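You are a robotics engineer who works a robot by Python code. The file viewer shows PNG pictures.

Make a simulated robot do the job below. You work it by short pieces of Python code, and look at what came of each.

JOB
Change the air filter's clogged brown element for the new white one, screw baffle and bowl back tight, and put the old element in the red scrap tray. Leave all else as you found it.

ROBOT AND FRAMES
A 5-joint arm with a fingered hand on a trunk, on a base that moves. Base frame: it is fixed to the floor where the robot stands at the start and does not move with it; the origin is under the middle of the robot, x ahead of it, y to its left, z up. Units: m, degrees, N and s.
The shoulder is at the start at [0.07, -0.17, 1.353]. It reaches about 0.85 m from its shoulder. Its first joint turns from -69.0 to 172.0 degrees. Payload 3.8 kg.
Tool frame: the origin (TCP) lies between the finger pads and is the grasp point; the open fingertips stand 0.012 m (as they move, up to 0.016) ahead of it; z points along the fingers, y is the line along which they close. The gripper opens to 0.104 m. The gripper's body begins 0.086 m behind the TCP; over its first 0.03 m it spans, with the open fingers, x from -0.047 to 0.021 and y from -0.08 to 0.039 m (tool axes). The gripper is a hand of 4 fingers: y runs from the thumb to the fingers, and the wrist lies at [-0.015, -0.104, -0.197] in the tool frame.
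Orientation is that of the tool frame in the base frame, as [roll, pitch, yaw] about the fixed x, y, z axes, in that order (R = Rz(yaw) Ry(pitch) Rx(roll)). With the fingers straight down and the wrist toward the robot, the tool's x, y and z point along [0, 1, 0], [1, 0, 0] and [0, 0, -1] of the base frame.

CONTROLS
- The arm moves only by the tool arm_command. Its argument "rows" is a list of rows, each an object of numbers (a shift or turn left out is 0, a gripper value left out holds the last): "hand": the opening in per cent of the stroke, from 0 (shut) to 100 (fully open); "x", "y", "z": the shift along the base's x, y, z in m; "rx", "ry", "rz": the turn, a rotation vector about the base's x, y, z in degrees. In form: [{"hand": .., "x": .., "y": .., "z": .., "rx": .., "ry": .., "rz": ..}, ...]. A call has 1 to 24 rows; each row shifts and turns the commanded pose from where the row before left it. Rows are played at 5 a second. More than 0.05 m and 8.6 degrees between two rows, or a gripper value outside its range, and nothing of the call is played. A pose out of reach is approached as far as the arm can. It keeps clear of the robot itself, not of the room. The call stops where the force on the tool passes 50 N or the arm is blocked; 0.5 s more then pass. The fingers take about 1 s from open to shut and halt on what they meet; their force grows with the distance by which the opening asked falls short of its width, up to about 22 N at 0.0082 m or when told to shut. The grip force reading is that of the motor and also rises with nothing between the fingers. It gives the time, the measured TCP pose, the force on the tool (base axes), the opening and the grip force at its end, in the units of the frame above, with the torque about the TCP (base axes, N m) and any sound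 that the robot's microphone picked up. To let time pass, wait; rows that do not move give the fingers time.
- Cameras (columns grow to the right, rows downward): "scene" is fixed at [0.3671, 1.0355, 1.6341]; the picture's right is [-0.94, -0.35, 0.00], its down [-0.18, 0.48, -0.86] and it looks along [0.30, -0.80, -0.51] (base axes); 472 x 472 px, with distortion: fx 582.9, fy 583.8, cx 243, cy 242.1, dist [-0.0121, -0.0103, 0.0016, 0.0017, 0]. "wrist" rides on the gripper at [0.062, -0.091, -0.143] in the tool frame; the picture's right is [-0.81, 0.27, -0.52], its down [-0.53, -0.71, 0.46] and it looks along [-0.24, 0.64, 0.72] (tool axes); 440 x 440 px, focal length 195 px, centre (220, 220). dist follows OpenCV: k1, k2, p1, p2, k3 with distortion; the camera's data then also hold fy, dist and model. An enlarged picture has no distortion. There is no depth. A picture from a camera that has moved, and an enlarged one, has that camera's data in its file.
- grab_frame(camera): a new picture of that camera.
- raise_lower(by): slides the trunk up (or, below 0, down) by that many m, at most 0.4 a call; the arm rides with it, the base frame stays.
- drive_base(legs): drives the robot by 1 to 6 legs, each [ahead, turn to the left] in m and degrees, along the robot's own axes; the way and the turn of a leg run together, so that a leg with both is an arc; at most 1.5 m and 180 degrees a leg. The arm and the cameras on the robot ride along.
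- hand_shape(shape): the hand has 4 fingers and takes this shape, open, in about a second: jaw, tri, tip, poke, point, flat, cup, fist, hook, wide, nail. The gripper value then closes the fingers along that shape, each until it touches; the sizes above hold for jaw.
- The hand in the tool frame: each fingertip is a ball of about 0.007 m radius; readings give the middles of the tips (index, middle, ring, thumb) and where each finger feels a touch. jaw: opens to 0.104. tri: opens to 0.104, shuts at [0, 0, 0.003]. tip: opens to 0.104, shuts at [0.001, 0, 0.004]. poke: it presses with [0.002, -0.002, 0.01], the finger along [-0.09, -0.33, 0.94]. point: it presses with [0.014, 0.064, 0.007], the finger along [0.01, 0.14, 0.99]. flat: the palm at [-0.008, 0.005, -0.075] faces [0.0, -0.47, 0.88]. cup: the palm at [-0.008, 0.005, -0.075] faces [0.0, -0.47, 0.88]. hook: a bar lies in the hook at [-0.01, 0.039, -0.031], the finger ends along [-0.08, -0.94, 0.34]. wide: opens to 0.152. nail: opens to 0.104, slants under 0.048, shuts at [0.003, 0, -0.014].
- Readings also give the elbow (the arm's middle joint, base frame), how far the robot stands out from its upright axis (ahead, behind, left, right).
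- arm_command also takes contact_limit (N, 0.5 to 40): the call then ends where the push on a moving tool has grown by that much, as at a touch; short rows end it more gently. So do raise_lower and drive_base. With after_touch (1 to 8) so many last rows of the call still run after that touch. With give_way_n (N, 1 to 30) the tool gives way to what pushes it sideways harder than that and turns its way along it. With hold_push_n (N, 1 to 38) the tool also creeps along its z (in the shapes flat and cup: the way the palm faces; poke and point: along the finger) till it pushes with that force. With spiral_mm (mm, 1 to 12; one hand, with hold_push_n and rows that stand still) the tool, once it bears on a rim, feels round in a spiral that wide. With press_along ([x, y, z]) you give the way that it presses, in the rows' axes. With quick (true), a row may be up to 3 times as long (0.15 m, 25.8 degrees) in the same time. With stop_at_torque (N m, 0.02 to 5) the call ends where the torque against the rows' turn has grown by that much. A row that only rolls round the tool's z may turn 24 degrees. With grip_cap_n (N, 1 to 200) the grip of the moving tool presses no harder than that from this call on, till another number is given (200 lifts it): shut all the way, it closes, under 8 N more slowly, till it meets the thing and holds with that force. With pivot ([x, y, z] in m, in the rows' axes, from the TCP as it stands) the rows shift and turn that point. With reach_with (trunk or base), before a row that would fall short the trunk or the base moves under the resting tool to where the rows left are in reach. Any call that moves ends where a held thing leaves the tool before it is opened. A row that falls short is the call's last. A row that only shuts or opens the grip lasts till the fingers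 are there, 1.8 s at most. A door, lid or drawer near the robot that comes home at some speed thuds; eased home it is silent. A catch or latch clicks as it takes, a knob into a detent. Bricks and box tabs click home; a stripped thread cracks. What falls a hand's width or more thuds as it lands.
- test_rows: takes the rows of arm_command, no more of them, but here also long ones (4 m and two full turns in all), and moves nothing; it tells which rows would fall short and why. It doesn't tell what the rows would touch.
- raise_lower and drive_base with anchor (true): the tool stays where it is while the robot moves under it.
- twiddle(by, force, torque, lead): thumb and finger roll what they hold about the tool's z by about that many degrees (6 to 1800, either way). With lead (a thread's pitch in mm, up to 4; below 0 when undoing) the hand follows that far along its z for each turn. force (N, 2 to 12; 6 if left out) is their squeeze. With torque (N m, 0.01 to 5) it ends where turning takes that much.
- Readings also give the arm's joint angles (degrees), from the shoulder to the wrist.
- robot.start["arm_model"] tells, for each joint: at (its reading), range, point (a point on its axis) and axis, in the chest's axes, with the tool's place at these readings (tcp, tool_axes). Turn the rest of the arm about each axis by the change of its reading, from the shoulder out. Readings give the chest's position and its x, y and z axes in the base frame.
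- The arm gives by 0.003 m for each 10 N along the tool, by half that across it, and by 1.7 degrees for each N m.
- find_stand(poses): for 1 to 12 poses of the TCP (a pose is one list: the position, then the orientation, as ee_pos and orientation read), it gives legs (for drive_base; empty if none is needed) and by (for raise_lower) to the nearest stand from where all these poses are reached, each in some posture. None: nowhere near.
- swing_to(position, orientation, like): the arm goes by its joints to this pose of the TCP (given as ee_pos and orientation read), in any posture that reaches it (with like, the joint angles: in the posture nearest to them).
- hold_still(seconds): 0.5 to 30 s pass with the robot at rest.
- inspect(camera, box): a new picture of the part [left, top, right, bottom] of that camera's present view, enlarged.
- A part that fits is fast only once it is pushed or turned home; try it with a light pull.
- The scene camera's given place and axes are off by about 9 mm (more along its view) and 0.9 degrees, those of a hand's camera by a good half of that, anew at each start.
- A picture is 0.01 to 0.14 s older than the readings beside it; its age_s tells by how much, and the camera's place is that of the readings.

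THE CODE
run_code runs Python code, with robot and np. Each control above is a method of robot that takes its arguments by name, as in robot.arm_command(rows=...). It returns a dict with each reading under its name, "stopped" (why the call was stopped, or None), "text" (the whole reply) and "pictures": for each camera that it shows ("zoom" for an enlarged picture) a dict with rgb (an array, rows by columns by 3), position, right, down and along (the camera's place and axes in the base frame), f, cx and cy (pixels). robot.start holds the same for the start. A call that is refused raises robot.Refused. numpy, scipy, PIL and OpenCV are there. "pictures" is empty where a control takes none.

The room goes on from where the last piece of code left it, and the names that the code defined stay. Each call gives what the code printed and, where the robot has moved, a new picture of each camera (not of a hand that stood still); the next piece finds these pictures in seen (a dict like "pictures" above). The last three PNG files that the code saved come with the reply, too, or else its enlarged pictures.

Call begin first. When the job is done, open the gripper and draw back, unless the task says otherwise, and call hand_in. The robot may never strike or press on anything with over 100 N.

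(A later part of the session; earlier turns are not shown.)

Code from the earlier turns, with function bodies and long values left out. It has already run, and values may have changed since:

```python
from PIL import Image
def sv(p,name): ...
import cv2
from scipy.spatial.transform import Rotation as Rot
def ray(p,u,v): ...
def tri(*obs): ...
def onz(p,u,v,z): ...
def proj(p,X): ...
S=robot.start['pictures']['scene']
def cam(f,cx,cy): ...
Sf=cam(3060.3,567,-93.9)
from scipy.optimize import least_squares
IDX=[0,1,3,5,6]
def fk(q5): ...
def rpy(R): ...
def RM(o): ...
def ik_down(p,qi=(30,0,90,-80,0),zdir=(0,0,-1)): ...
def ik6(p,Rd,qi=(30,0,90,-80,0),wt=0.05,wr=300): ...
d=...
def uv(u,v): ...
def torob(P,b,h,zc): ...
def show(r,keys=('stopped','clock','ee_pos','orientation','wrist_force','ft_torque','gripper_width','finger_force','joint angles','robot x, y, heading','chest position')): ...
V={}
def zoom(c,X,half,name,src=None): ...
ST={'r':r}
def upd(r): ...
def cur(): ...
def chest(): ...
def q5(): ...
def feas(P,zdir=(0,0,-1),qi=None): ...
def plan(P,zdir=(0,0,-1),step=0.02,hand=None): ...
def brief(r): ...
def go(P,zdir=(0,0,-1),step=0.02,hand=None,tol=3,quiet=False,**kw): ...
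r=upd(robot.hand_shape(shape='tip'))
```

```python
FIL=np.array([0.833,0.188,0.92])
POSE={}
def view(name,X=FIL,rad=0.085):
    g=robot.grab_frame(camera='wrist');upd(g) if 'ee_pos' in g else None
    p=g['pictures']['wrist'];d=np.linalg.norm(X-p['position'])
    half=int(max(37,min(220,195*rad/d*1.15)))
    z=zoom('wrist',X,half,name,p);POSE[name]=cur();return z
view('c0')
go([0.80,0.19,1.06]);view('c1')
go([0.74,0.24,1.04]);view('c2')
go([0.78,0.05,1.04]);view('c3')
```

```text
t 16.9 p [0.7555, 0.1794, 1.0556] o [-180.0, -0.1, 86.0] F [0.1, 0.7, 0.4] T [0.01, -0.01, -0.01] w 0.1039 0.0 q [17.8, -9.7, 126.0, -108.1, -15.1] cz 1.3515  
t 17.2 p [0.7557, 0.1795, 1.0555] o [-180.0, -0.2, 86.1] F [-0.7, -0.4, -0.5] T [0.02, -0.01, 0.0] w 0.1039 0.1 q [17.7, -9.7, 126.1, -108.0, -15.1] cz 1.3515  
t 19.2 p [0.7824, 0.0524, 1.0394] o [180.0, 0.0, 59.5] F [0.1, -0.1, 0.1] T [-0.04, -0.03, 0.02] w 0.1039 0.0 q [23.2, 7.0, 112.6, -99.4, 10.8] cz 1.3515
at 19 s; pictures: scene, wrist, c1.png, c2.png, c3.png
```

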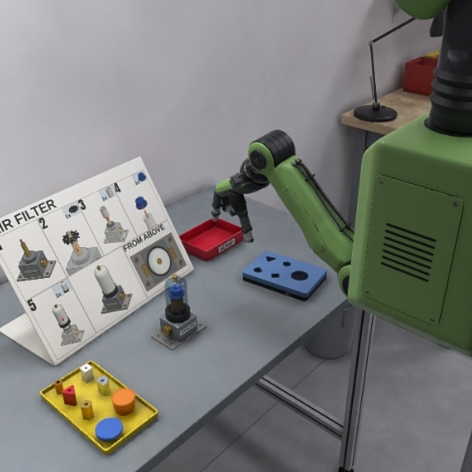

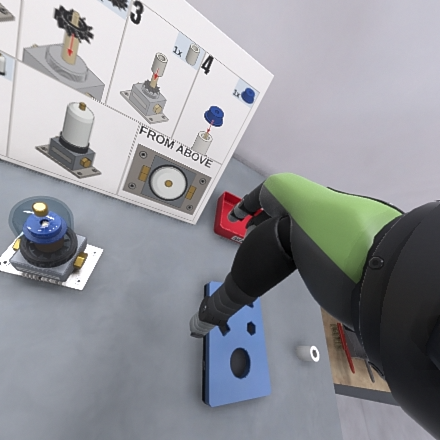

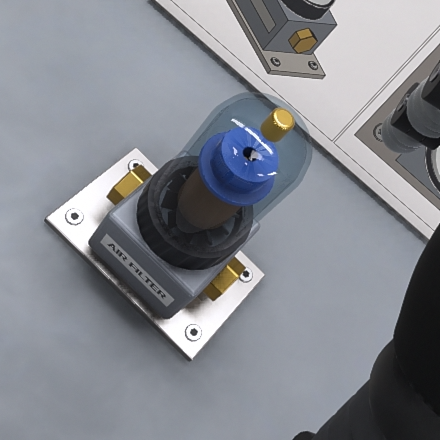

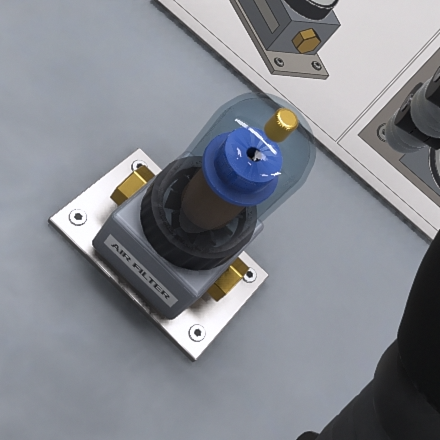

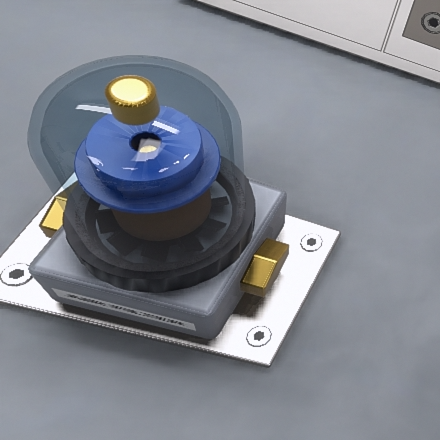

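```python
for P in [[0.80,0.19,1.06],[0.74,0.24,1.04],[0.833,0.188,1.05],[0.833,0.188,0.95],[0.833,0.188,0.90]]:
    rows,em,q=plan(P,step=0.03)
    print(P,len(rows),q.round(1),robot.test_rows(rows=rows)['text'])
```

```text
[0.8, 0.19, 1.06] 8 [  23.6  -12.1  116.9 -105.5  -18.7] would fall short: row 8 (row 8: the arm would meet the robot's body; short by 0.004 m and 1.0 degrees; the last pose is in reach with the trunk moved by -0.05 m; with reach_with the robot looks for a place from which the rows are in reach)
fingertips at the last pose, as now bent (base frame): [[0.857, 0.188, 1.059], [0.796, 0.177, 1.108], [0.792, 0.161, 1.116], [0.739, 0.186, 1.059]]
[0.74, 0.24, 1.04] 11 [  12.4  -19.1  128.4 -108.9  -32. ] would fall short: row 8, 9, 10, 11 (row 8: the arm would meet the robot's body; short by 0.006 m and 2.0 degrees; no clear posture reaches the last pose from here; with reach_with the robot looks for a place from which the rows are in reach)
fingertips at the last pose, as now bent (base frame): [[0.795, 0.249, 1.039], [0.737, 0.227, 1.088], [0.736, 0.211, 1.096], [0.679, 0.225, 1.039]]
[0.833, 0.188, 1.05] 8 [  26.6  -12.2  108.7 -100.2  -18.3] every row is in reach
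fingertips at the last pose, as now bent (base frame): [[0.889, 0.186, 1.049], [0.828, 0.175, 1.097], [0.825, 0.159, 1.105], [0.771, 0.183, 1.048]]
[0.833, 0.188, 0.95] 8 [ 17.6 -11.2  99.9 -82.2 -17.9] would fall short: row 8 (row 8: the arm would meet the robot's body; short by 0.013 m and 2.0 degrees; no clear posture reaches the last pose from here; with reach_with the robot looks for a place from which the rows are in reach)
fingertips at the last pose, as now bent (base frame): [[0.889, 0.184, 0.949], [0.828, 0.175, 0.997], [0.824, 0.159, 1.005], [0.771, 0.186, 0.948]]
[0.833, 0.188, 0.9] 7 [ 14.9 -10.6  93.3 -72.7 -17.1] would fall short: row 7 (row 7: the arm would meet the robot's body; short by 0.009 m and 1.0 degrees; no clear posture reaches the last pose from here; it does with the base -0.1 m ahead and 0.0 to the left and the trunk moved by -0.15; with reach_with the robot looks for a place from which the rows are in reach)
fingertips at the last pose, as now bent (base frame): [[0.889, 0.183, 0.899], [0.828, 0.176, 0.948], [0.823, 0.16, 0.956], [0.771, 0.188, 0.899]]
at 19 s; pictures: scene, wrist
```

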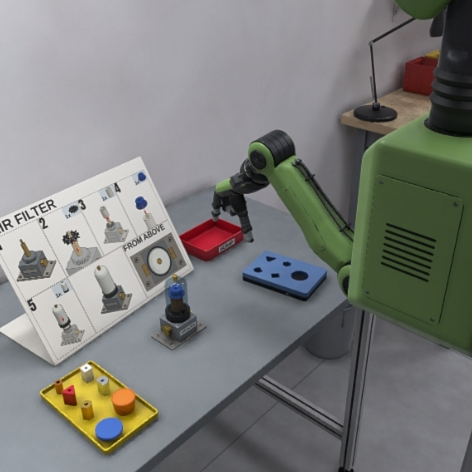

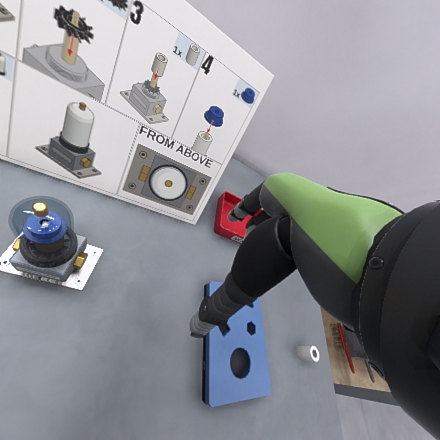

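```python
go([0.78,0.05,1.07])
r=upd(robot.drive_base(legs=[[0,9.3]]));brief(r);print(r['robot x, y, heading'],r['chest position'])
r=upd(robot.raise_lower(by=-0.04,anchor=True));brief(r)
view('d0')
for P in [[0.833,0.188,1.07],[0.833,0.188,0.95],[0.833,0.188,0.90],[0.80,0.25,1.04]]:
    rows,em,q=plan(P,step=0.03)
    print(P,len(rows),q.round(1),robot.test_rows(rows=rows)['text'])
```

```text
t 19.9 p [0.7802, 0.0478, 1.0711] o [179.9, 0.0, 58.4] F [-0.1, 0.8, 0.5] T [-0.02, 0.0, 0.02] w 0.1039 0.1 q [26.8, 7.6, 114.6, -105.1, 11.3] cz 1.3514  
t 21.1 p [0.8331, 0.1249, 1.0704] o [179.9, -0.1, 67.6] F [0.2, 0.3, -0.5] T [0.04, -0.03, -0.02] w 0.1039 0.1 q [26.7, 7.6, 114.7, -105.1, 11.3] cz 1.3517  
[0.3229, 0.4301, -9.8] [0.3244, 0.4271, 1.3517]
t 23.4 p [0.8342, 0.1247, 1.0708] o [180.0, 0.1, 67.6] F [-0.6, -0.7, -0.3] T [-0.02, 0.01, 0.0] w 0.1039 0.1 q [30.2, 7.6, 115.8, -109.7, 10.8] cz 1.3258  
[0.833, 0.188, 1.07] 4 [  29.2   -0.9  118.5 -110.6   -1.4] every row is in reach
fingertips at the last pose, as now bent (base frame): [[0.89, 0.181, 1.068], [0.828, 0.18, 1.117], [0.822, 0.165, 1.125], [0.773, 0.198, 1.068]]
[0.833, 0.188, 0.95] 5 [ 15.6  -0.9 109.9 -88.5  -1.4] every row is in reach
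fingertips at the last pose, as now bent (base frame): [[0.89, 0.181, 0.948], [0.828, 0.181, 0.997], [0.822, 0.165, 1.005], [0.773, 0.198, 0.948]]
[0.833, 0.188, 0.9] 7 [ 12.1  -0.8 103.8 -78.9  -1.4] every row is in reach
fingertips at the last pose, as now bent (base frame): [[0.89, 0.181, 0.898], [0.828, 0.18, 0.947], [0.822, 0.165, 0.955], [0.773, 0.198, 0.898]]
[0.8, 0.25, 1.04] 8 [  20.7   -9.7  124.6 -109.5  -15.2] every row is in reach
fingertips at the last pose, as now bent (base frame): [[0.857, 0.258, 1.038], [0.797, 0.242, 1.087], [0.795, 0.226, 1.095], [0.74, 0.245, 1.038]]
at 23 s; pictures: scene, wrist, d0.png
```

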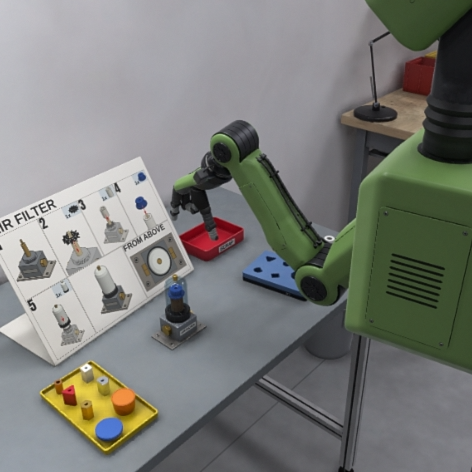

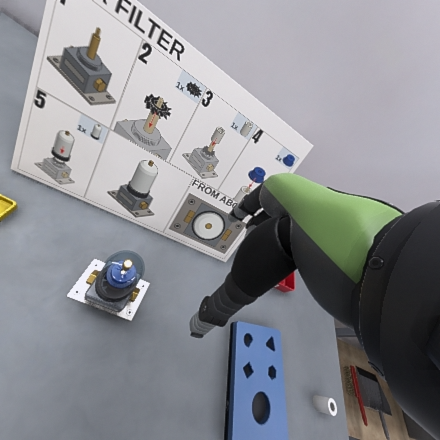

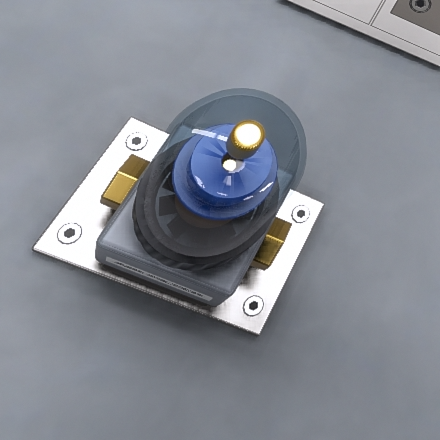

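```python
go([0.833,0.188,1.04]);view('d1')
go([0.78,0.21,1.04]);view('d2')
go([0.76,0.10,1.03]);view('d3')
go([0.78,0.13,1.04],zdir=(0.45,0,-1));view('d4')
go([0.80,0.15,1.04],zdir=(0,0.35,-1));view('d5')
go([0.80,0.20,1.04],zdir=(-0.1,-0.3,-1));view('d6')
go([0.79,0.19,1.04]);view('d7')
def sheet(names,out,cols=2,sc=1):
    ims=[V[n]['rgb'] for n in names]
    ims=[cv2.resize(i,(int(440*sc),int(440*sc))) for i in ims]
    while len(ims)%cols: ims.append(np.zeros_like(ims[0]))
    Image.fromarray(np.vstack([np.hstack(ims[i:i+cols]) for i in range(0,len(ims),cols)])).save(out)
sheet(['d1','d2','d3','d4'],'s1.png');sheet(['d5','d6','d7','c0'],'s2.png')
```

```text
t 24.6 p [0.8328, 0.1884, 1.0396] o [179.8, 0.0, 81.4] F [-0.7, 0.7, 0.1] T [-0.02, -0.01, 0.02] w 0.1039 0.0 q [25.9, -0.9, 117.8, -106.6, -1.3] cz 1.3192  
t 25.8 p [0.7808, 0.2108, 1.0404] o [179.8, 0.1, 85.2] F [-1.0, 0.1, -0.4] T [0.02, -0.02, 0.0] w 0.1039 0.0 q [19.5, -3.2, 129.5, -112.0, -5.2] cz 1.3192  
t 28.3 p [0.7593, 0.0989, 1.0295] o [-179.7, 0.2, 55.7] F [-0.1, 0.1, 0.4] T [0.0, -0.03, 0.0] w 0.1039 0.1 q [17.8, 15.1, 127.8, -111.9, 24.0] cz 1.3192  
t 30.3 p [0.7799, 0.1312, 1.0411] o [158.1, -11.2, 64.2] F [0.1, -0.3, -0.3] T [-0.03, 0.0, -0.02] w 0.1039 0.1 q [2.6, 14.4, 136.3, -80.4, 29.7] cz 1.318  
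Traceback (most recent call last):
  File "code16", line 6, in <module>
    go([0.80,0.15,1.04],zdir=(0,0.35,-1));view('d5')
    ~~^^^^^^^^^^^^^^^^^^^^^^^^^^^^^^^^^^^
  File "code12", line 34, in go
    if em>tol: raise Exception(f'unreachable {em} {q}')
               ^^^^^^^^^^^^^^^^^^^^^^^^^^^^^^^^^^^^^^^^
Exception: unreachable 22.639276422449544 [  25.0727    6.3655  117.8339 -115.       39.9709]
at 30 s; pictures: scene, wrist, d2.png, d3.png, d4.png
```

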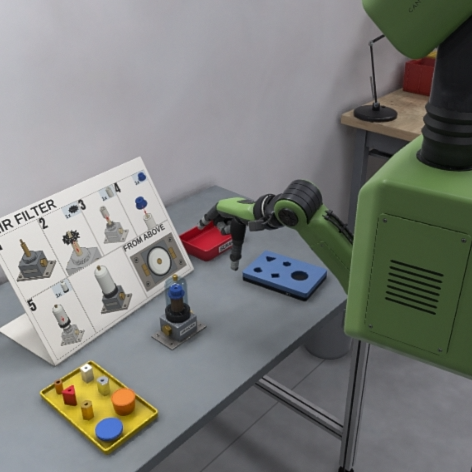

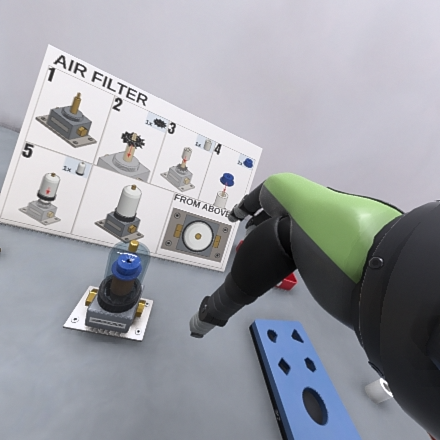

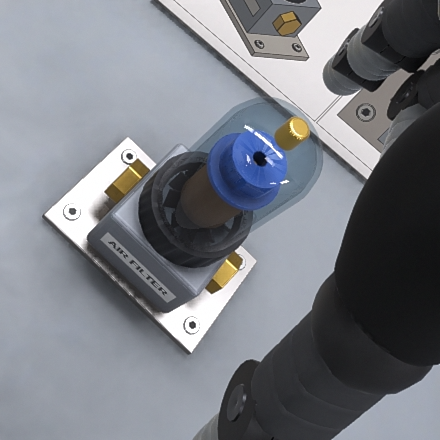

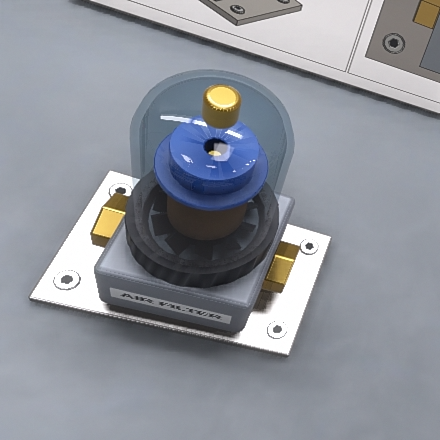

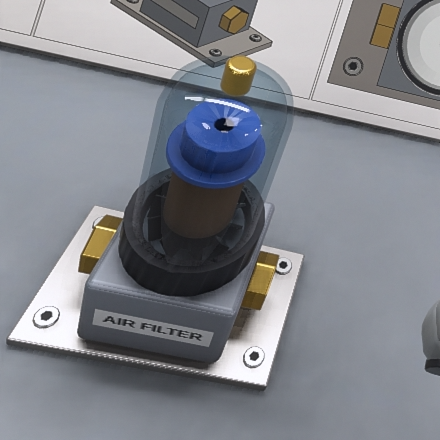

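```python
go([0.80,0.12,1.04],zdir=(0.25,0.3,-1));view('d5')
go([0.80,0.18,1.04],zdir=(0.1,-0.3,-1));view('d6')
go([0.82,0.11,1.02]);view('d7')
def sheet(names,out,cols=2,sc=1):
    ims=[V[n]['rgb'] for n in names]
    ims=[cv2.resize(i,(int(440*sc),int(440*sc))) for i in ims]
    while len(ims)%cols: ims.append(np.zeros_like(ims[0]))
    Image.fromarray(np.vstack([np.hstack(ims[i:i+cols]) for i in range(0,len(ims),cols)])).save(out)
sheet(['d1','d5','d6','d7'],'s1.png')
```

```text
t 33.0 p [0.7995, 0.1188, 1.0404] o [-171.9, -19.9, 27.1] F [0.1, 0.1, -0.8] T [-0.01, -0.01, 0.01] w 0.1039 0.1 q [21.5, 12.1, 123.3, -112.3, 56.9] cz 1.3179  
t 38.0 p [0.8002, 0.1782, 1.0388] o [178.7, 17.8, 103.1] F [-0.6, 0.5, -0.3] T [0.04, 0.0, 0.03] w 0.1039 0.0 q [19.7, -1.5, 126.9, -104.9, -29.4] cz 1.3179  
t 40.8 p [0.819, 0.1113, 1.0217] o [179.8, -0.4, 63.6] F [0.8, 0.6, -0.3] T [-0.02, -0.01, 0.02] w 0.1039 0.0 q [23.4, 9.9, 116.2, -103.6, 15.6] cz 1.3179
at 41 s; pictures: scene, wrist, d6.png, d7.png, s1.png
```

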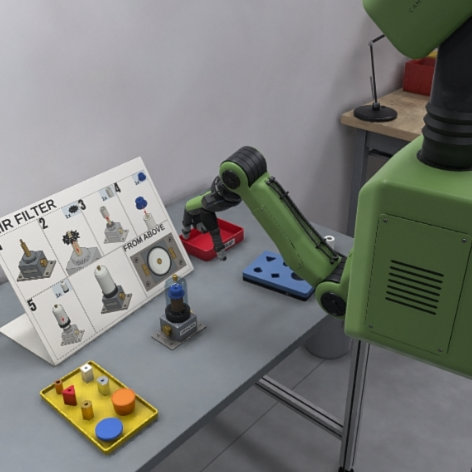

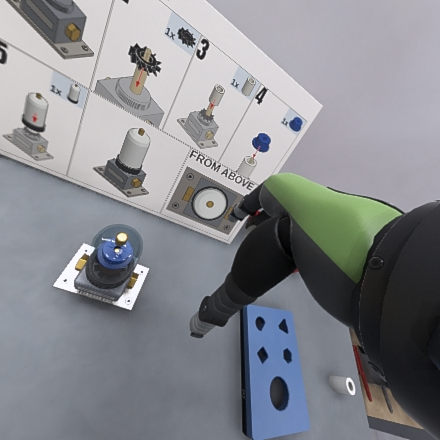

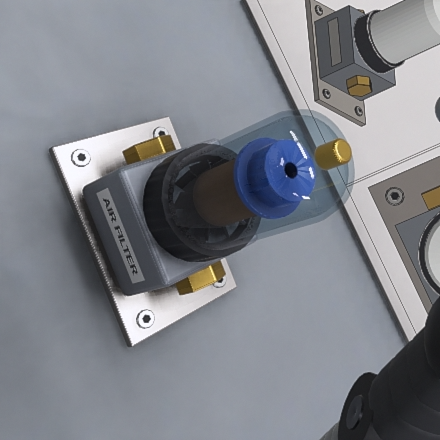

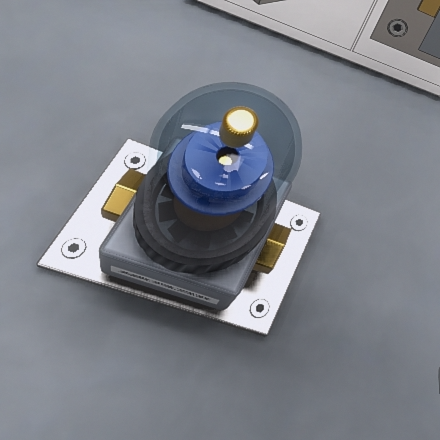

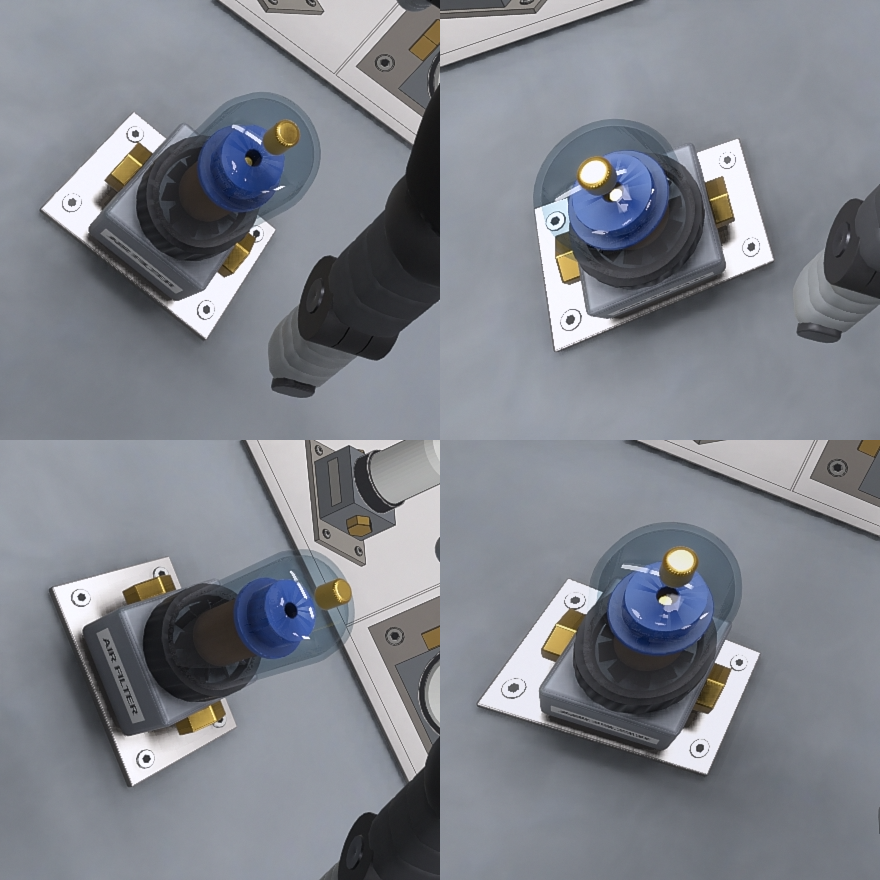

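```python
OB={'d0':dict(FL=(69,233),FR=(253,305),BL=(136,141),BR=(301,213),N=(248,134)),
'd1':dict(FL=(72,202),FR=(206,309),BL=(135,134),N=(287,132),B=(254,157)),
'd2':dict(FL=(72,211),FR=(192,325),BL=(129,156),N=(298,127),B=(260,158)),
'd3':dict(FL=(67,279),FR=(277,329),BL=(120,191),BR=(309,246),N=(222,98),B=(216,148)),
'd4':dict(FL=(46,316),FR=(254,356),BR=(283,265),N=(241,64),B=(224,124)),
'd5':dict(FL=(130,320),FR=(311,246),BL=(115,220),BR=(287,160),N=(153,172)),
'd6':dict(FL=(81,157),FR=(146,319),N=(340,151),B=(291,170)),
'd7':dict(FL=(73,247),FR=(259,308),BL=(135,160),BR=(299,222),N=(240,121),B=(228,158)),
'c1':dict(FL=(74,216),FR=(193,332),BR=(246,274),N=(283,118),B=(251,153)),
'c3':dict(FL=(16,273),FR=(259,336),BR=(311,242),N=(130,91),B=(146,144)),
'f2':dict(FL=(60,268),FR=(221,370),BR=(262,309),N=(271,82),B=(243,138)),
'f1':dict(FL=(44,290),FR=(212,399),BR=(246,348),N=(268,48),B=(240,120))}
def darkc(im,u,v,R=6):
    g=im.astype(float).mean(2)
    for _ in range(3):
        yy,xx=np.mgrid[:g.shape[0],:g.shape[1]];m=(xx-u)**2+(yy-v)**2<=R*R
        t=(g[m].min()+g[m].max())/2;w=np.clip(t-g,0,None)*m
        u,v=(w*xx).sum()/w.sum(),(w*yy).sum()/w.sum()
    return u,v
for n,o in OB.items():
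    for k in o:
        if k in('FL','FR','BL','BR'): o[k]=darkc(V[n]['rgb'],*o[k])
def corr(p,c):
    Rc=np.array([p['right'],p['down'],p['along']]).T
    U,_,Vt=np.linalg.svd(Rc);Rc=U@Vt
    R2=Rc@Rot.from_rotvec(c[3:6]).as_matrix();d=dict(p)
    d.update(position=p['position']+Rc@c[:3],right=R2[:,0],down=R2[:,1],along=R2[:,2]);return d
KS=['FL','FR','BL','BR','N','B']
X0=np.array([tri(*[(V[n],*o[k]) for n,o in OB.items() if k in o])[0] for k in KS]);print(X0)
def res(x,det=False):
    out=[]
    for n,o in OB.items():
        p=corr(V[n],x[:6]);e=[]
        for k,uv_ in o.items():
            X=x[6:].reshape(-1,3)[KS.index(k)];d=(X-p['position'])@p['along']
            e+=list((proj(p,X)-np.array(uv_)-0.5)*d/p['f']*1000)
        if det: print(n,np.round(e,1))
        out+=e
    return np.r_[out,x[:3]/0.005*0.3,x[3:6]/0.009*0.3]
s=least_squares(res,np.r_[np.zeros(6),X0.ravel()],x_scale=0.001)
res(s.x,True);CW=s.x[:6];print(CW[:3]*1000,np.degrees(CW[3:]));XP=s.x[6:].reshape(-1,3);print(XP,XP[:4].mean(0))
cov=np.linalg.inv(s.jac.T@s.jac)*np.mean(s.fun**2);print(np.sqrt(np.diag(cov))*1000)
```

```text
[[0.8389 0.2389 0.8503]
 [0.8108 0.1622 0.8504]
 [0.8791 0.2236 0.8517]
 [0.8515 0.1473 0.8502]
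 [0.8452 0.1928 0.9865]
 [0.8457 0.1924 0.9561]]
d0 [-0.7  0.4 -0.6  0.3 -0.4  0.4 -0.8  0.1 -1.   0.5]
d1 [ 0.1  0.3 -0.   0.3  0.4  0.4 -0.   0.7 -0.1  1. ]
d2 [-0.6 -0.2 -0.7 -0.2 -0.2 -0.2 -0.7  0.1 -0.6  0.3]
d3 [-0.2  0.6 -0.   0.6  0.2 -0.2 -0.3  0.5 -0.2  0.2 -0.2  0.1]
d4 [1.5 0.4 1.3 0.2 1.1 0.3 0.7 0.6 1.1 0.4]
d5 [-0.  -0.5  0.  -0.4  0.2 -0.7 -0.2 -0.5 -0.2 -0.5]
d6 [ 0.8 -0.4  0.8 -0.5  1.2 -0.8  0.5 -0.3]
d7 [-0.9  0.4 -0.5  0.5 -0.7  0.  -0.7  0.2 -0.5 -0.1 -0.7 -0.5]
c1 [ 0.7 -0.1  0.6 -0.   1.5  0.6  0.3 -0.   0.3  0.3]
c3 [ 0.6 -0.5  0.4 -0.6  0.2 -0.6  0.7 -0.4  0.4 -0.8]
f2 [-1.2 -0.6 -1.2 -0.6 -1.4 -0.8 -1.2 -0.6 -1.  -0.4]
f1 [ 0.4  0.4  0.4  0.3  0.2  0.3  1.1  0.5  0.3 -0.1]
[-0.0684 -3.5994 -9.737 ] [-0.1101  0.1207  0.3071]
[[0.8375 0.2433 0.8572]
 [0.8089 0.1664 0.8569]
 [0.8787 0.2278 0.8576]
 [0.8504 0.1512 0.8568]
 [0.8439 0.1968 0.9935]
 [0.8434 0.1967 0.9641]] [0.8439 0.1972 0.8571]
[0.9463 0.6851 0.5523 1.3794 2.4464 1.6952 0.4662 0.3209 0.8554 0.4163 0.3054 0.8382 0.828  0.341  1.8161 0.5146 0.3346 0.9588 0.6086 0.4156 0.7214
 0.6527 0.4014 0.807 ]
at 41 s; pictures: none, as the robot has not moved
```

```python
AXF=np.array([0.8438,0.1969])
go([0.76,0.10,0.98],hand=0)
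r=go([0.76,0.10,0.885]);print(r['fingertips'])
zoom('scene',cur()[0]+[0,0,0.04],45,'hand')
r=go([0.76,0.10,0.85],step=0.002,contact_limit=2.0);print(r['text'])
r=upd(robot.hold_still(seconds=0.6));brief(r)
zoom('wrist',cur()[0],45,'tipw')
go([0.76,0.10,0.90])
```

```text
t 42.8 p [0.7622, 0.1015, 0.9794] o [-179.9, -0.1, 57.8] F [-0.6, 0.4, -0.3] T [0.01, -0.03, -0.04] w 0.0579 0.0 q [11.1, 14.2, 124.0, -100.9, 23.8] cz 1.3179  
t 44.7 p [0.7564, 0.098, 0.8847] o [-179.9, 0.1, 61.1] F [-0.3, -0.4, 0.2] T [0.0, 0.0, 0.0] w 0.0001 0.0 q [2.0, 13.6, 113.7, -81.1, 22.7] cz 1.3179  
[[0.0028, 0.0036, 0.0037], [-0.0081, -0.0028, -0.047], [-0.0253, -0.0071, -0.0554], [-0.0001, -0.0106, 0.0031]]
t 48.2 p [0.76, 0.1007, 0.8597] o [-179.7, 0.0, 62.2] F [1.0, -0.2, 0.6] T [0.02, 0.0, 0.01] w 0.0 22.0 q [1.3, 12.6, 109.1, -75.7, 21.4] cz 1.3178 STOP stopped in row 15: the force on the tool changed by as much as was asked; the commanded pose now lies on the row's line, as far along as the tool got
clock: 48.2
ee_pos: [0.76, 0.1007, 0.8597]
orientation: [-179.7, 0.0, 62.2]
wrist_force: [1.0, -0.2, 0.6]
ft_torque: [0.02, 0.0, 0.01]
gripper_width: 0.0
finger_force: 22.0
shape: tip
fingertips: [[0.0023, -0.0044, 0.0021], [-0.0088, -0.0043, -0.0466], [-0.0253, -0.0071, -0.0554], [-0.0071, 0.0013, 0.0002]]
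joint angles: [1.3, 12.6, 0.0, 109.1, 0.0, -75.7, 21.4]
elbow: [0.3867, 0.1691, 0.9865]
joints allow a turn about the tool's z of: [0.0, 0.0]
trunk travel left (down, up): [-0.771, 0.169]
robot x, y, heading: [0.3229, 0.4301, -9.9]
stands out: [0.531, 0.272, 0.309, 0.309]
chest position: [0.3248, 0.427, 1.3178]
chest axes: [[0.9848, -0.1734, 0.0001], [0.1734, 0.9848, 0.0001], [-0.0001, 0.0, 1.0]]
stopped in row 15: the force on the tool changed by as much as was asked; the commanded pose now lies on the row's line, as far along as the tool got
t 49.1 p [0.7601, 0.1006, 0.8597] o [-179.7, 0.0, 62.2] F [0.1, 0.0, 1.0] T [0.02, 0.01, 0.03] w 0.0 22.7 q [1.4, 12.6, 109.1, -75.7, 21.4] cz 1.3179  
t 51.8 p [0.7598, 0.1008, 0.901] o [179.8, 0.2, 61.2] F [-0.7, 0.4, -0.5] T [-0.02, 0.0, 0.02] w 0.0 22.2 q [3.3, 13.4, 115.5, -83.9, 22.2] cz 1.3179
at 52 s; pictures: scene, wrist, hand.png, tipw.png
```

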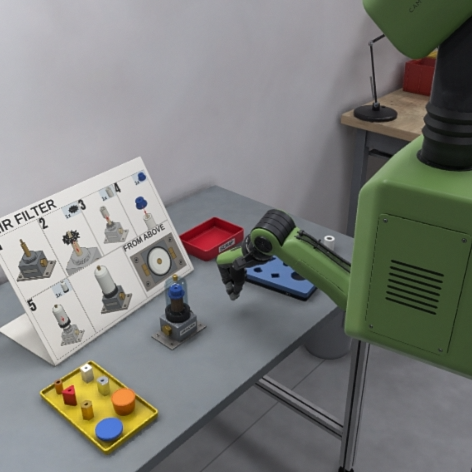

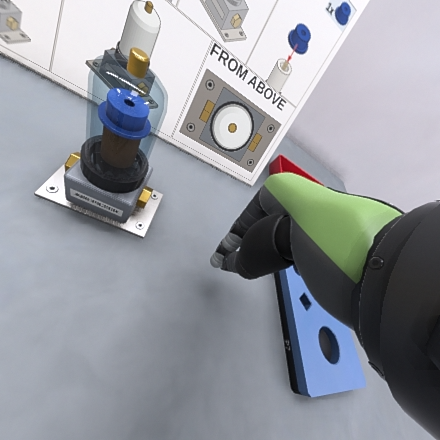

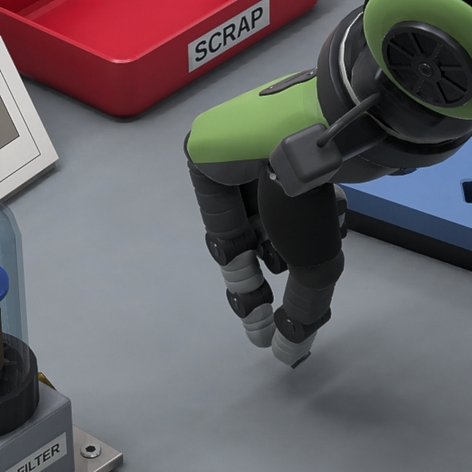

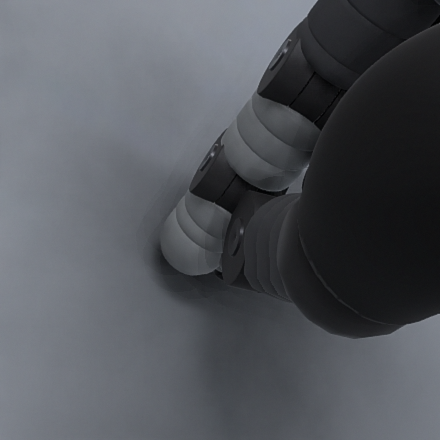

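```python
ZT=0.851
def wview(name,X,rad):
    g=robot.grab_frame(camera='wrist');upd(g)
    p=corr(g['pictures']['wrist'],CW);X=np.array(X,float)
    u,v=proj(p,X);d=(X-p['position'])@p['along']
    half=int(max(30,min(220,195*rad/d)))
    u=min(max(u,half),440-half);v=min(max(v,half),440-half);u=int(round(u));v=int(round(v))
    z=robot.inspect(camera='wrist',box=[u-half,v-half,u+half,v+half])['pictures']['zoom']
    V[name]=corr(z,CW);POSE[name]=cur();return V[name]
def overlay(p,circles,out,sc=2,pts=()):
    im=cv2.resize(p['rgb'],None,fx=sc,fy=sc,interpolation=cv2.INTER_CUBIC).copy()
    cols=[(255,0,0),(0,255,0),(255,255,0),(0,255,255),(255,0,255),(255,128,0),(255,255,255)]
    for i,c in enumerate(circles):
        x,y,z,rr=c
        for a in np.linspace(0,2*np.pi,60,endpoint=False):
            u,v=proj(p,[x+rr*np.cos(a),y+rr*np.sin(a),z])*sc
            cv2.circle(im,(int(u),int(v)),1,cols[i%7],-1)
    for X in pts:
        u,v=proj(p,X)*sc;cv2.drawMarker(im,(int(u),int(v)),(255,0,0),cv2.MARKER_CROSS,10,1)
    if out: Image.fromarray(im).save(out)
    return im
p=wview('side',[*AXF,0.93],0.085)
overlay(p,[(*AXF,0.9935,0.004),(*AXF,0.9641,0.0125),(*AXF,0.951,0.0165),(*AXF,0.967,0.0235),(*AXF,0.912,0.026),(*AXF,0.895,0.026)],'o1.png')
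Sf2=dict(Sf);dS=np.array([*AXF,0.9935])-onz(Sf,210,79,0.9935)
# shift scene cam so nipple matches
o,d=ray(Sf,210.5,79.5);N=np.array([*AXF,0.9935]);Sf2['position']=o+(N-o)-d*((N-o)@d)
Sf2['rgb']=np.array(Image.open('filt.png'))
overlay(Sf2,[(*AXF,0.9935,0.004),(*AXF,0.9641,0.0125),(*AXF,0.951,0.0165),(*AXF,0.967,0.0235),(*AXF,0.912,0.026),(*AXF,0.895,0.026)],'o2.png')
```

```text
Traceback (most recent call last):
  File "code20", line 23, in <module>
    p=wview('side',[*AXF,0.93],0.085)
  File "code20", line 10, in wview
    V[name]=corr(z,CW);POSE[name]=cur();return V[name]
                                  ~~~^^
  File "code12", line 6, in cur
    r=ST['r'];return np.array(r['ee_pos']),RM(r['orientation'])
                              ~^^^^^^^^^^
KeyError: 'ee_pos'
at 55 s; pictures: 101_zoom.png
```

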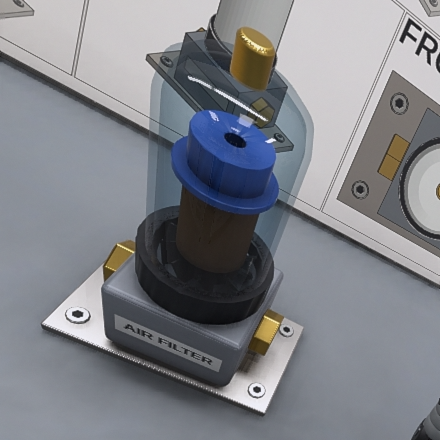

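```python
def upd(r):
    if 'ee_pos' in r: ST['r']=r
    return r
r=upd(robot.hold_still(seconds=0.5));brief(r)
p=wview('side',[*AXF,0.93],0.085)
CIR=[(*AXF,0.9935,0.004),(*AXF,0.9641,0.0125),(*AXF,0.951,0.0165),(*AXF,0.967,0.0235),(*AXF,0.912,0.026),(*AXF,0.895,0.026)]
overlay(p,CIR,'o1.png')
Sf2=dict(Sf)
o,d=ray(Sf,210.5,79.5);N=np.array([*AXF,0.9935]);Sf2['position']=o+(N-o)-d*((N-o)@d)
Sf2['rgb']=np.array(Image.open('filt.png'))
_=overlay(Sf2,CIR,'o2.png')
```

```text
t 57.1 p [0.7596, 0.1007, 0.9008] o [179.8, 0.3, 61.2] F [0.4, 0.7, 0.6] T [0.01, 0.02, 0.0] w 0.0 22.3 q [3.3, 13.5, 115.5, -83.9, 22.1] cz 1.3179
at 58 s; pictures: scene, wrist, o1.png, o2.png
```

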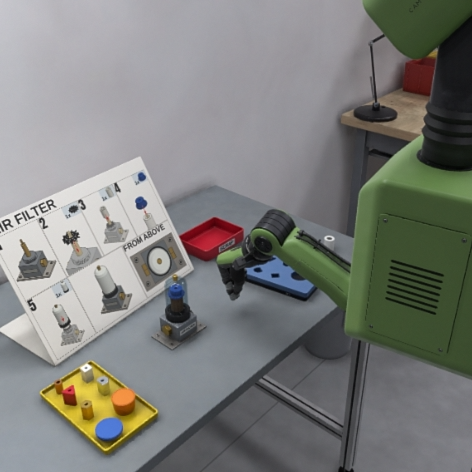

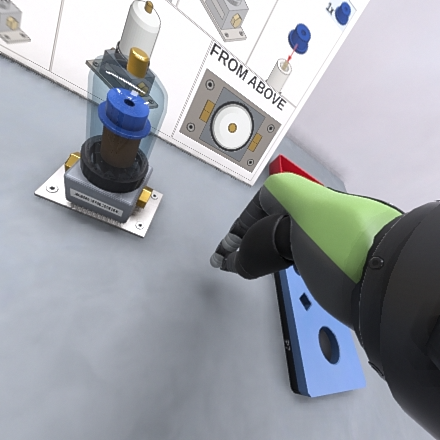

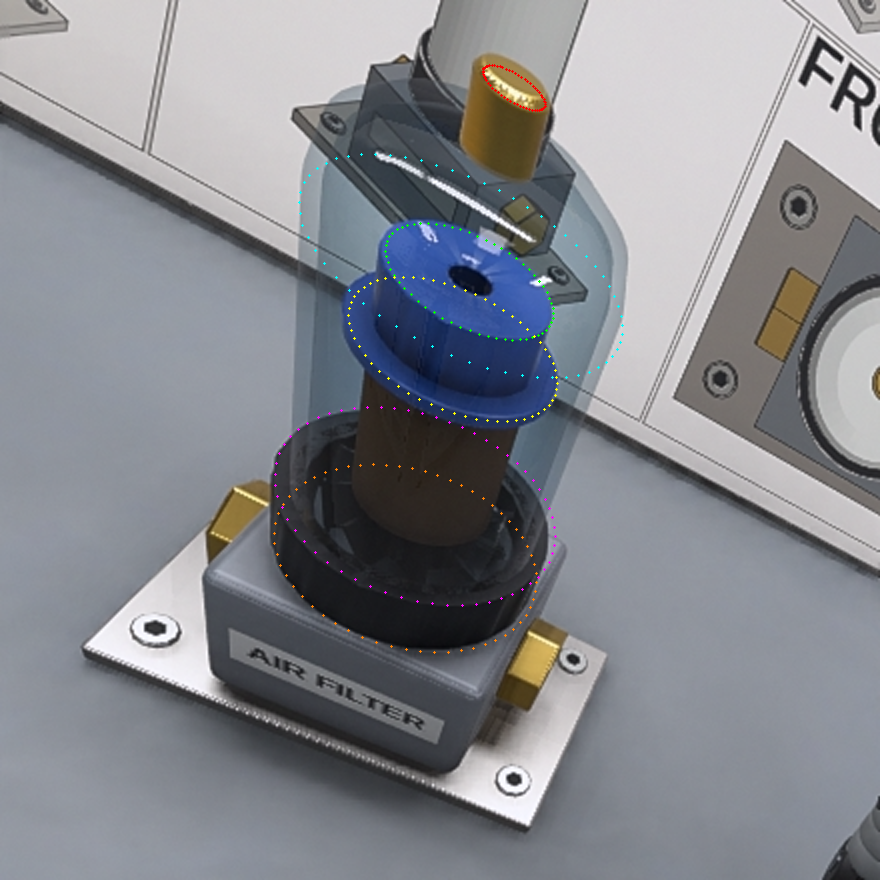

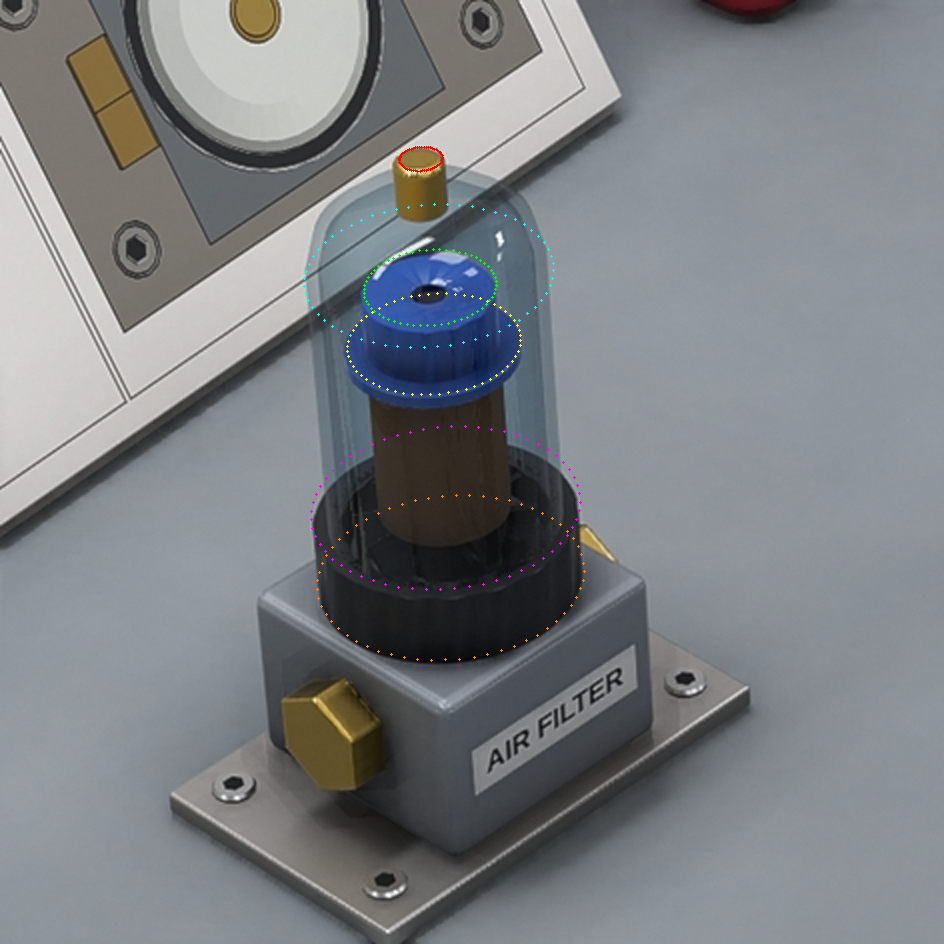

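```python
def fine(P,zdir=(0,0,-1),n=3,tol=0.0004,**kw):
    P=np.array(P,float)
    for i in range(n):
        r=upd(robot.hold_still(seconds=0.5));p,R=cur()
        zd=np.array(zdir,float);zd/=np.linalg.norm(zd)
        if np.linalg.norm(P-p)<tol*1.5 and np.degrees(np.linalg.norm(np.cross(R[:,2],zd)))<0.4: break
        r=go(P,zdir,quiet=True,**kw)
        if r['stopped']: break
    brief(r);return r
go([0.76,0.10,1.03],hand=75)
go([*AXF,1.03]);fine([*AXF,1.015])
r=go([*AXF,0.963],step=0.005,contact_limit=3);r=fine([*AXF,0.963],contact_limit=3);print(r['text'])
p=wview('g',[*AXF,0.96],0.06);sv(p,'g.png')
zoom('scene',[*AXF,0.97],45,'gs')
```

```text
t 63.0 p [0.7619, 0.0979, 1.0296] o [179.6, -0.2, 55.6] F [-0.5, -0.1, 0.2] T [0.01, -0.04, -0.04] w 0.0798 0.0 q [17.7, 15.2, 127.7, -111.0, 24.3] cz 1.3179  
t 65.1 p [0.8446, 0.1977, 1.0309] o [-179.8, 0.0, 84.4] F [-0.3, 0.2, 0.7] T [-0.04, 0.0, -0.02] w 0.0798 0.0 q [26.3, -2.6, 114.4, -104.0, -3.9] cz 1.3179  
t 68.4 p [0.8446, 0.1976, 1.0153] o [-179.9, 0.1, 84.0] F [0.7, -0.6, 0.5] T [0.0, -0.01, -0.01] w 0.0798 0.1 q [24.4, -2.4, 113.9, -101.4, -3.8] cz 1.3179  
t 71.2 p [0.8418, 0.1968, 0.9677] o [180.0, 0.2, 83.9] F [0.2, -0.8, 1.3] T [-0.01, 0.03, -0.01] w 0.0798 0.1 q [19.3, -2.3, 110.2, -92.6, -3.9] cz 1.3178 STOP stopped in row 11: the force on the tool changed by as much as was asked; the commanded pose now lies on the row's line, as far along as the tool got
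t 72.7 p [0.8422, 0.1973, 0.9681] o [180.0, -0.2, 83.4] F [1.3, -3.5, 2.4] T [0.11, 0.03, 0.01] w 0.0798 0.0 q [19.3, -2.4, 110.2, -92.6, -3.4] cz 1.3183 STOP stopped in row 1: the force on the tool changed by as much as was asked; the commanded pose now lies on the row's line, as far along as the tool got
clock: 72.7
ee_pos: [0.8422, 0.1973, 0.9681]
orientation: [180.0, -0.2, 83.4]
wrist_force: [1.3, -3.5, 2.4]
ft_torque: [0.11, 0.03, 0.01]
gripper_width: 0.0798
finger_force: 0.0
shape: tip
fingertips: [[0.0001, 0.0461, 0.0042], [-0.0082, -0.0047, -0.0471], [-0.0243, -0.007, -0.056], [0.0005, -0.0473, 0.0024]]
touch: [-, [-0.0036, 0.0005, -0.0256], -, -]
joint angles: [19.3, -2.4, 0.0, 110.2, 0.0, -92.6, -3.4]
elbow: [0.5034, 0.2376, 1.0062]
joints allow a turn about the tool's z of: [0.0, 0.0]
trunk travel left (down, up): [-0.771, 0.169]
robot x, y, heading: [0.3229, 0.4301, -9.9]
stands out: [0.607, 0.272, 0.309, 0.309]
chest position: [0.3242, 0.4269, 1.3183]
chest axes: [[0.9848, -0.1735, 0.0002], [0.1735, 0.9848, 0.0008], [-0.0003, -0.0007, 1.0]]
stopped in row 1: the force on the tool changed by as much as was asked; the commanded pose now lies on the row's line, as far along as the tool got
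at 73 s; pictures: scene, wrist, g.png, gs.png
```

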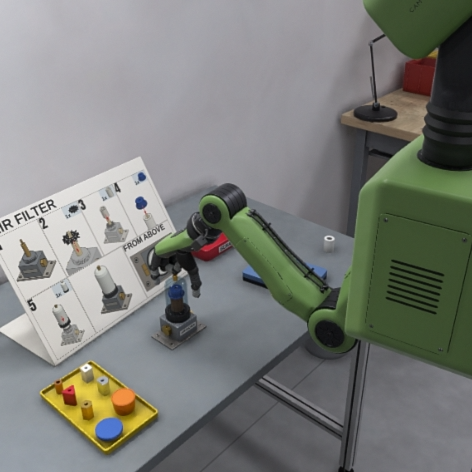

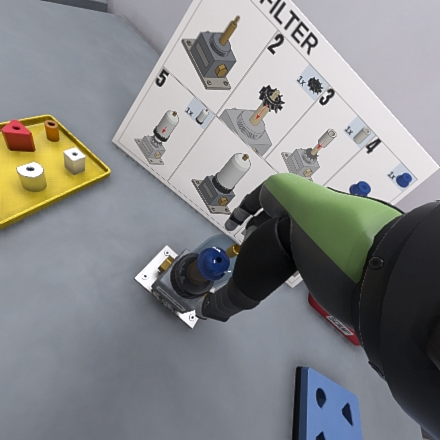

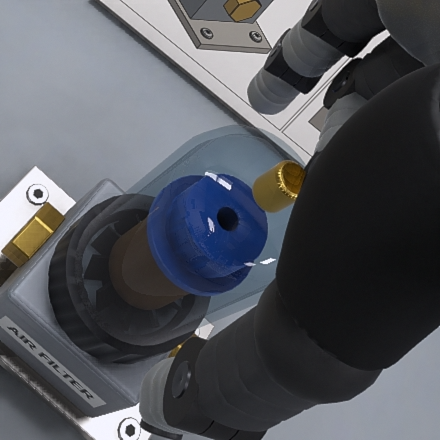

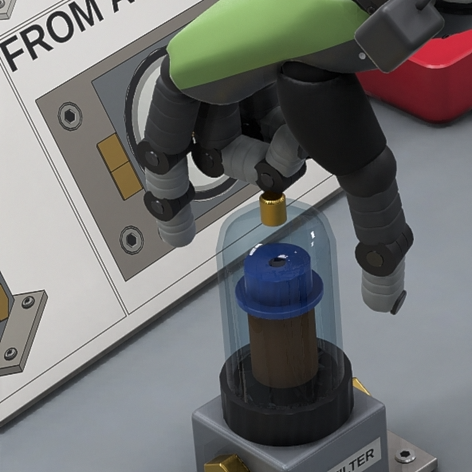

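```python
go([*AXF,0.976]);fine([*AXF,0.9705])
r=upd(robot.arm_command(rows=[{'hand':55}]))
r=upd(robot.arm_command(rows=[{'hand':0},{},{},{}],grip_cap_n=6));print(r['text'])
p=wview('g',[*AXF,0.96],0.06);sv(p,'g.png')
zoom('scene',[*AXF,0.97],40,'gs')
```

```text
t 73.5 p [0.8439, 0.1979, 0.975] o [179.8, 0.2, 84.1] F [0.5, -0.1, 0.1] T [0.01, 0.01, 0.04] w 0.0798 0.2 q [19.9, -2.4, 110.7, -93.5, -4.0] cz 1.3181  
t 77.1 p [0.8452, 0.1967, 0.9713] o [-180.0, -0.1, 83.4] F [0.3, 0.3, -0.1] T [-0.02, 0.01, -0.01] w 0.0798 0.1 q [19.8, -2.2, 110.2, -93.1, -3.3] cz 1.3182  
clock: 80.4
ee_pos: [0.8454, 0.1968, 0.9712]
orientation: [-180.0, -0.1, 83.4]
wrist_force: [1.3, 0.3, -1.1]
mean force: [0.13, -0.08, 0.01]
ft_torque: [0.05, -0.04, 0.0]
gripper_width: 0.0391
finger_force: 6.4
shape: tip
fingertips: [[0.0, 0.0275, 0.0044], [-0.0088, -0.0039, -0.0548], [-0.0251, -0.0057, -0.0628], [-0.0008, -0.03, 0.0033]]
touch: [[-0.0009, 0.0219, 0.0035], -, -, [0.0014, -0.0242, 0.0026]]
joint angles: [19.8, -2.2, 0.0, 110.3, 0.0, -93.0, -3.3]
elbow: [0.5083, 0.2372, 1.0088]
joints allow a turn about the tool's z of: [0.0, 0.0]
trunk travel left (down, up): [-0.771, 0.169]
robot x, y, heading: [0.3229, 0.4301, -9.9]
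stands out: [0.601, 0.272, 0.309, 0.309]
chest position: [0.3238, 0.4274, 1.3182]
chest axes: [[0.9849, -0.1734, -0.0002], [0.1734, 0.9849, 0.0001], [0.0001, -0.0001, 1.0]]
at 80 s; pictures: scene, wrist, g.png, gs.png
```

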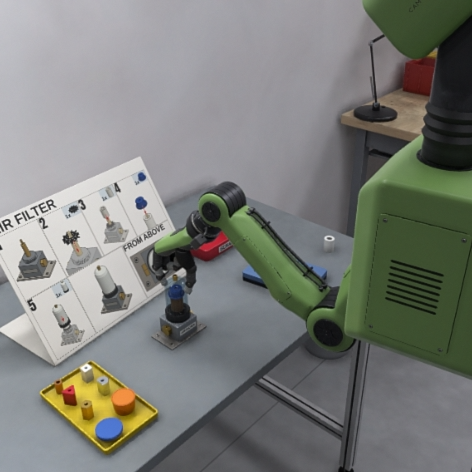

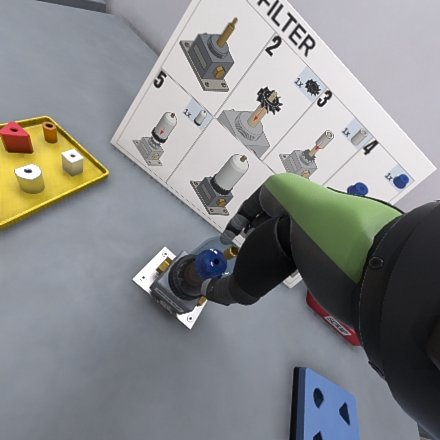

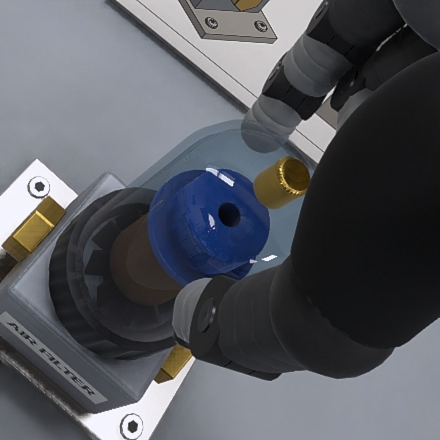

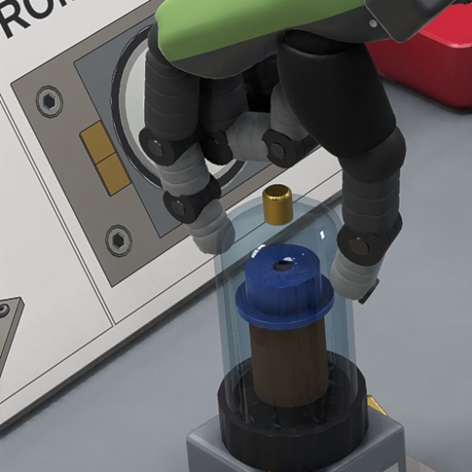

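```python
r=upd(robot.arm_command(rows=[{'hand':48},{}],grip_cap_n=200));brief(r)
r=upd(robot.arm_command(rows=[{'x':-0.001,'z':-0.0012},{},{}]));brief(r);print(r['fingertips'],r.get('touch'))
b0=zoom('scene',[*AXF,0.94],40,'b0')
r=upd(robot.twiddle(by=-90,force=12,lead=-2));print(r['text'])
b1=zoom('scene',[*AXF,0.94],40,'b1')
```

```text
t 82.0 p [0.8451, 0.1968, 0.9712] o [-180.0, -0.1, 83.4] F [0.3, 0.3, 1.0] T [-0.03, -0.02, 0.01] w 0.0501 0.0 q [19.8, -2.2, 110.2, -93.1, -3.3] cz 1.3182  
t 82.8 p [0.8425, 0.1965, 0.9702] o [-180.0, -0.1, 83.4] F [-0.2, 0.2, 0.5] T [-0.01, -0.02, 0.02] w 0.0501 0.1 q [19.5, -2.2, 110.5, -93.0, -3.3] cz 1.3182  
[[-0.0002, 0.032, 0.0034], [-0.0086, -0.0037, -0.047], [-0.0252, -0.0066, -0.0549], [-0.0016, -0.0329, 0.0024]] None
clock: 84.2
ee_pos: [0.8429, 0.1965, 0.9698]
orientation: [-179.9, -0.1, 83.4]
wrist_force: [0.9, -0.3, 0.0]
ft_torque: [0.0, -0.01, 0.02]
gripper_width: 0.04
finger_force: 11.8
shape: tip
fingertips: [[0.0001, 0.027, 0.0032], [-0.0097, -0.0037, -0.054], [-0.0257, -0.0074, -0.0617], [0.0005, -0.0276, 0.003]]
touch: [[0.0001, 0.0229, 0.0045], -, -, [0.0011, -0.0229, 0.0037]]
joint angles: [19.5, -2.2, 0.0, 110.4, 0.0, -93.0, -3.3]
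elbow: [0.5062, 0.238, 1.0095]
trunk travel left (down, up): [-0.771, 0.169]
robot x, y, heading: [0.3229, 0.4301, -9.9]
stands out: [0.601, 0.272, 0.309, 0.309]
chest position: [0.3239, 0.4273, 1.3182]
chest axes: [[0.9848, -0.1734, -0.0003], [0.1734, 0.9848, 0.0002], [0.0003, -0.0002, 1.0]]
fingers rolled: 0.0
strokes: 0
stopped: the wrist has no room to roll
at 84 s; pictures: scene, wrist, b0.png, b1.png
```

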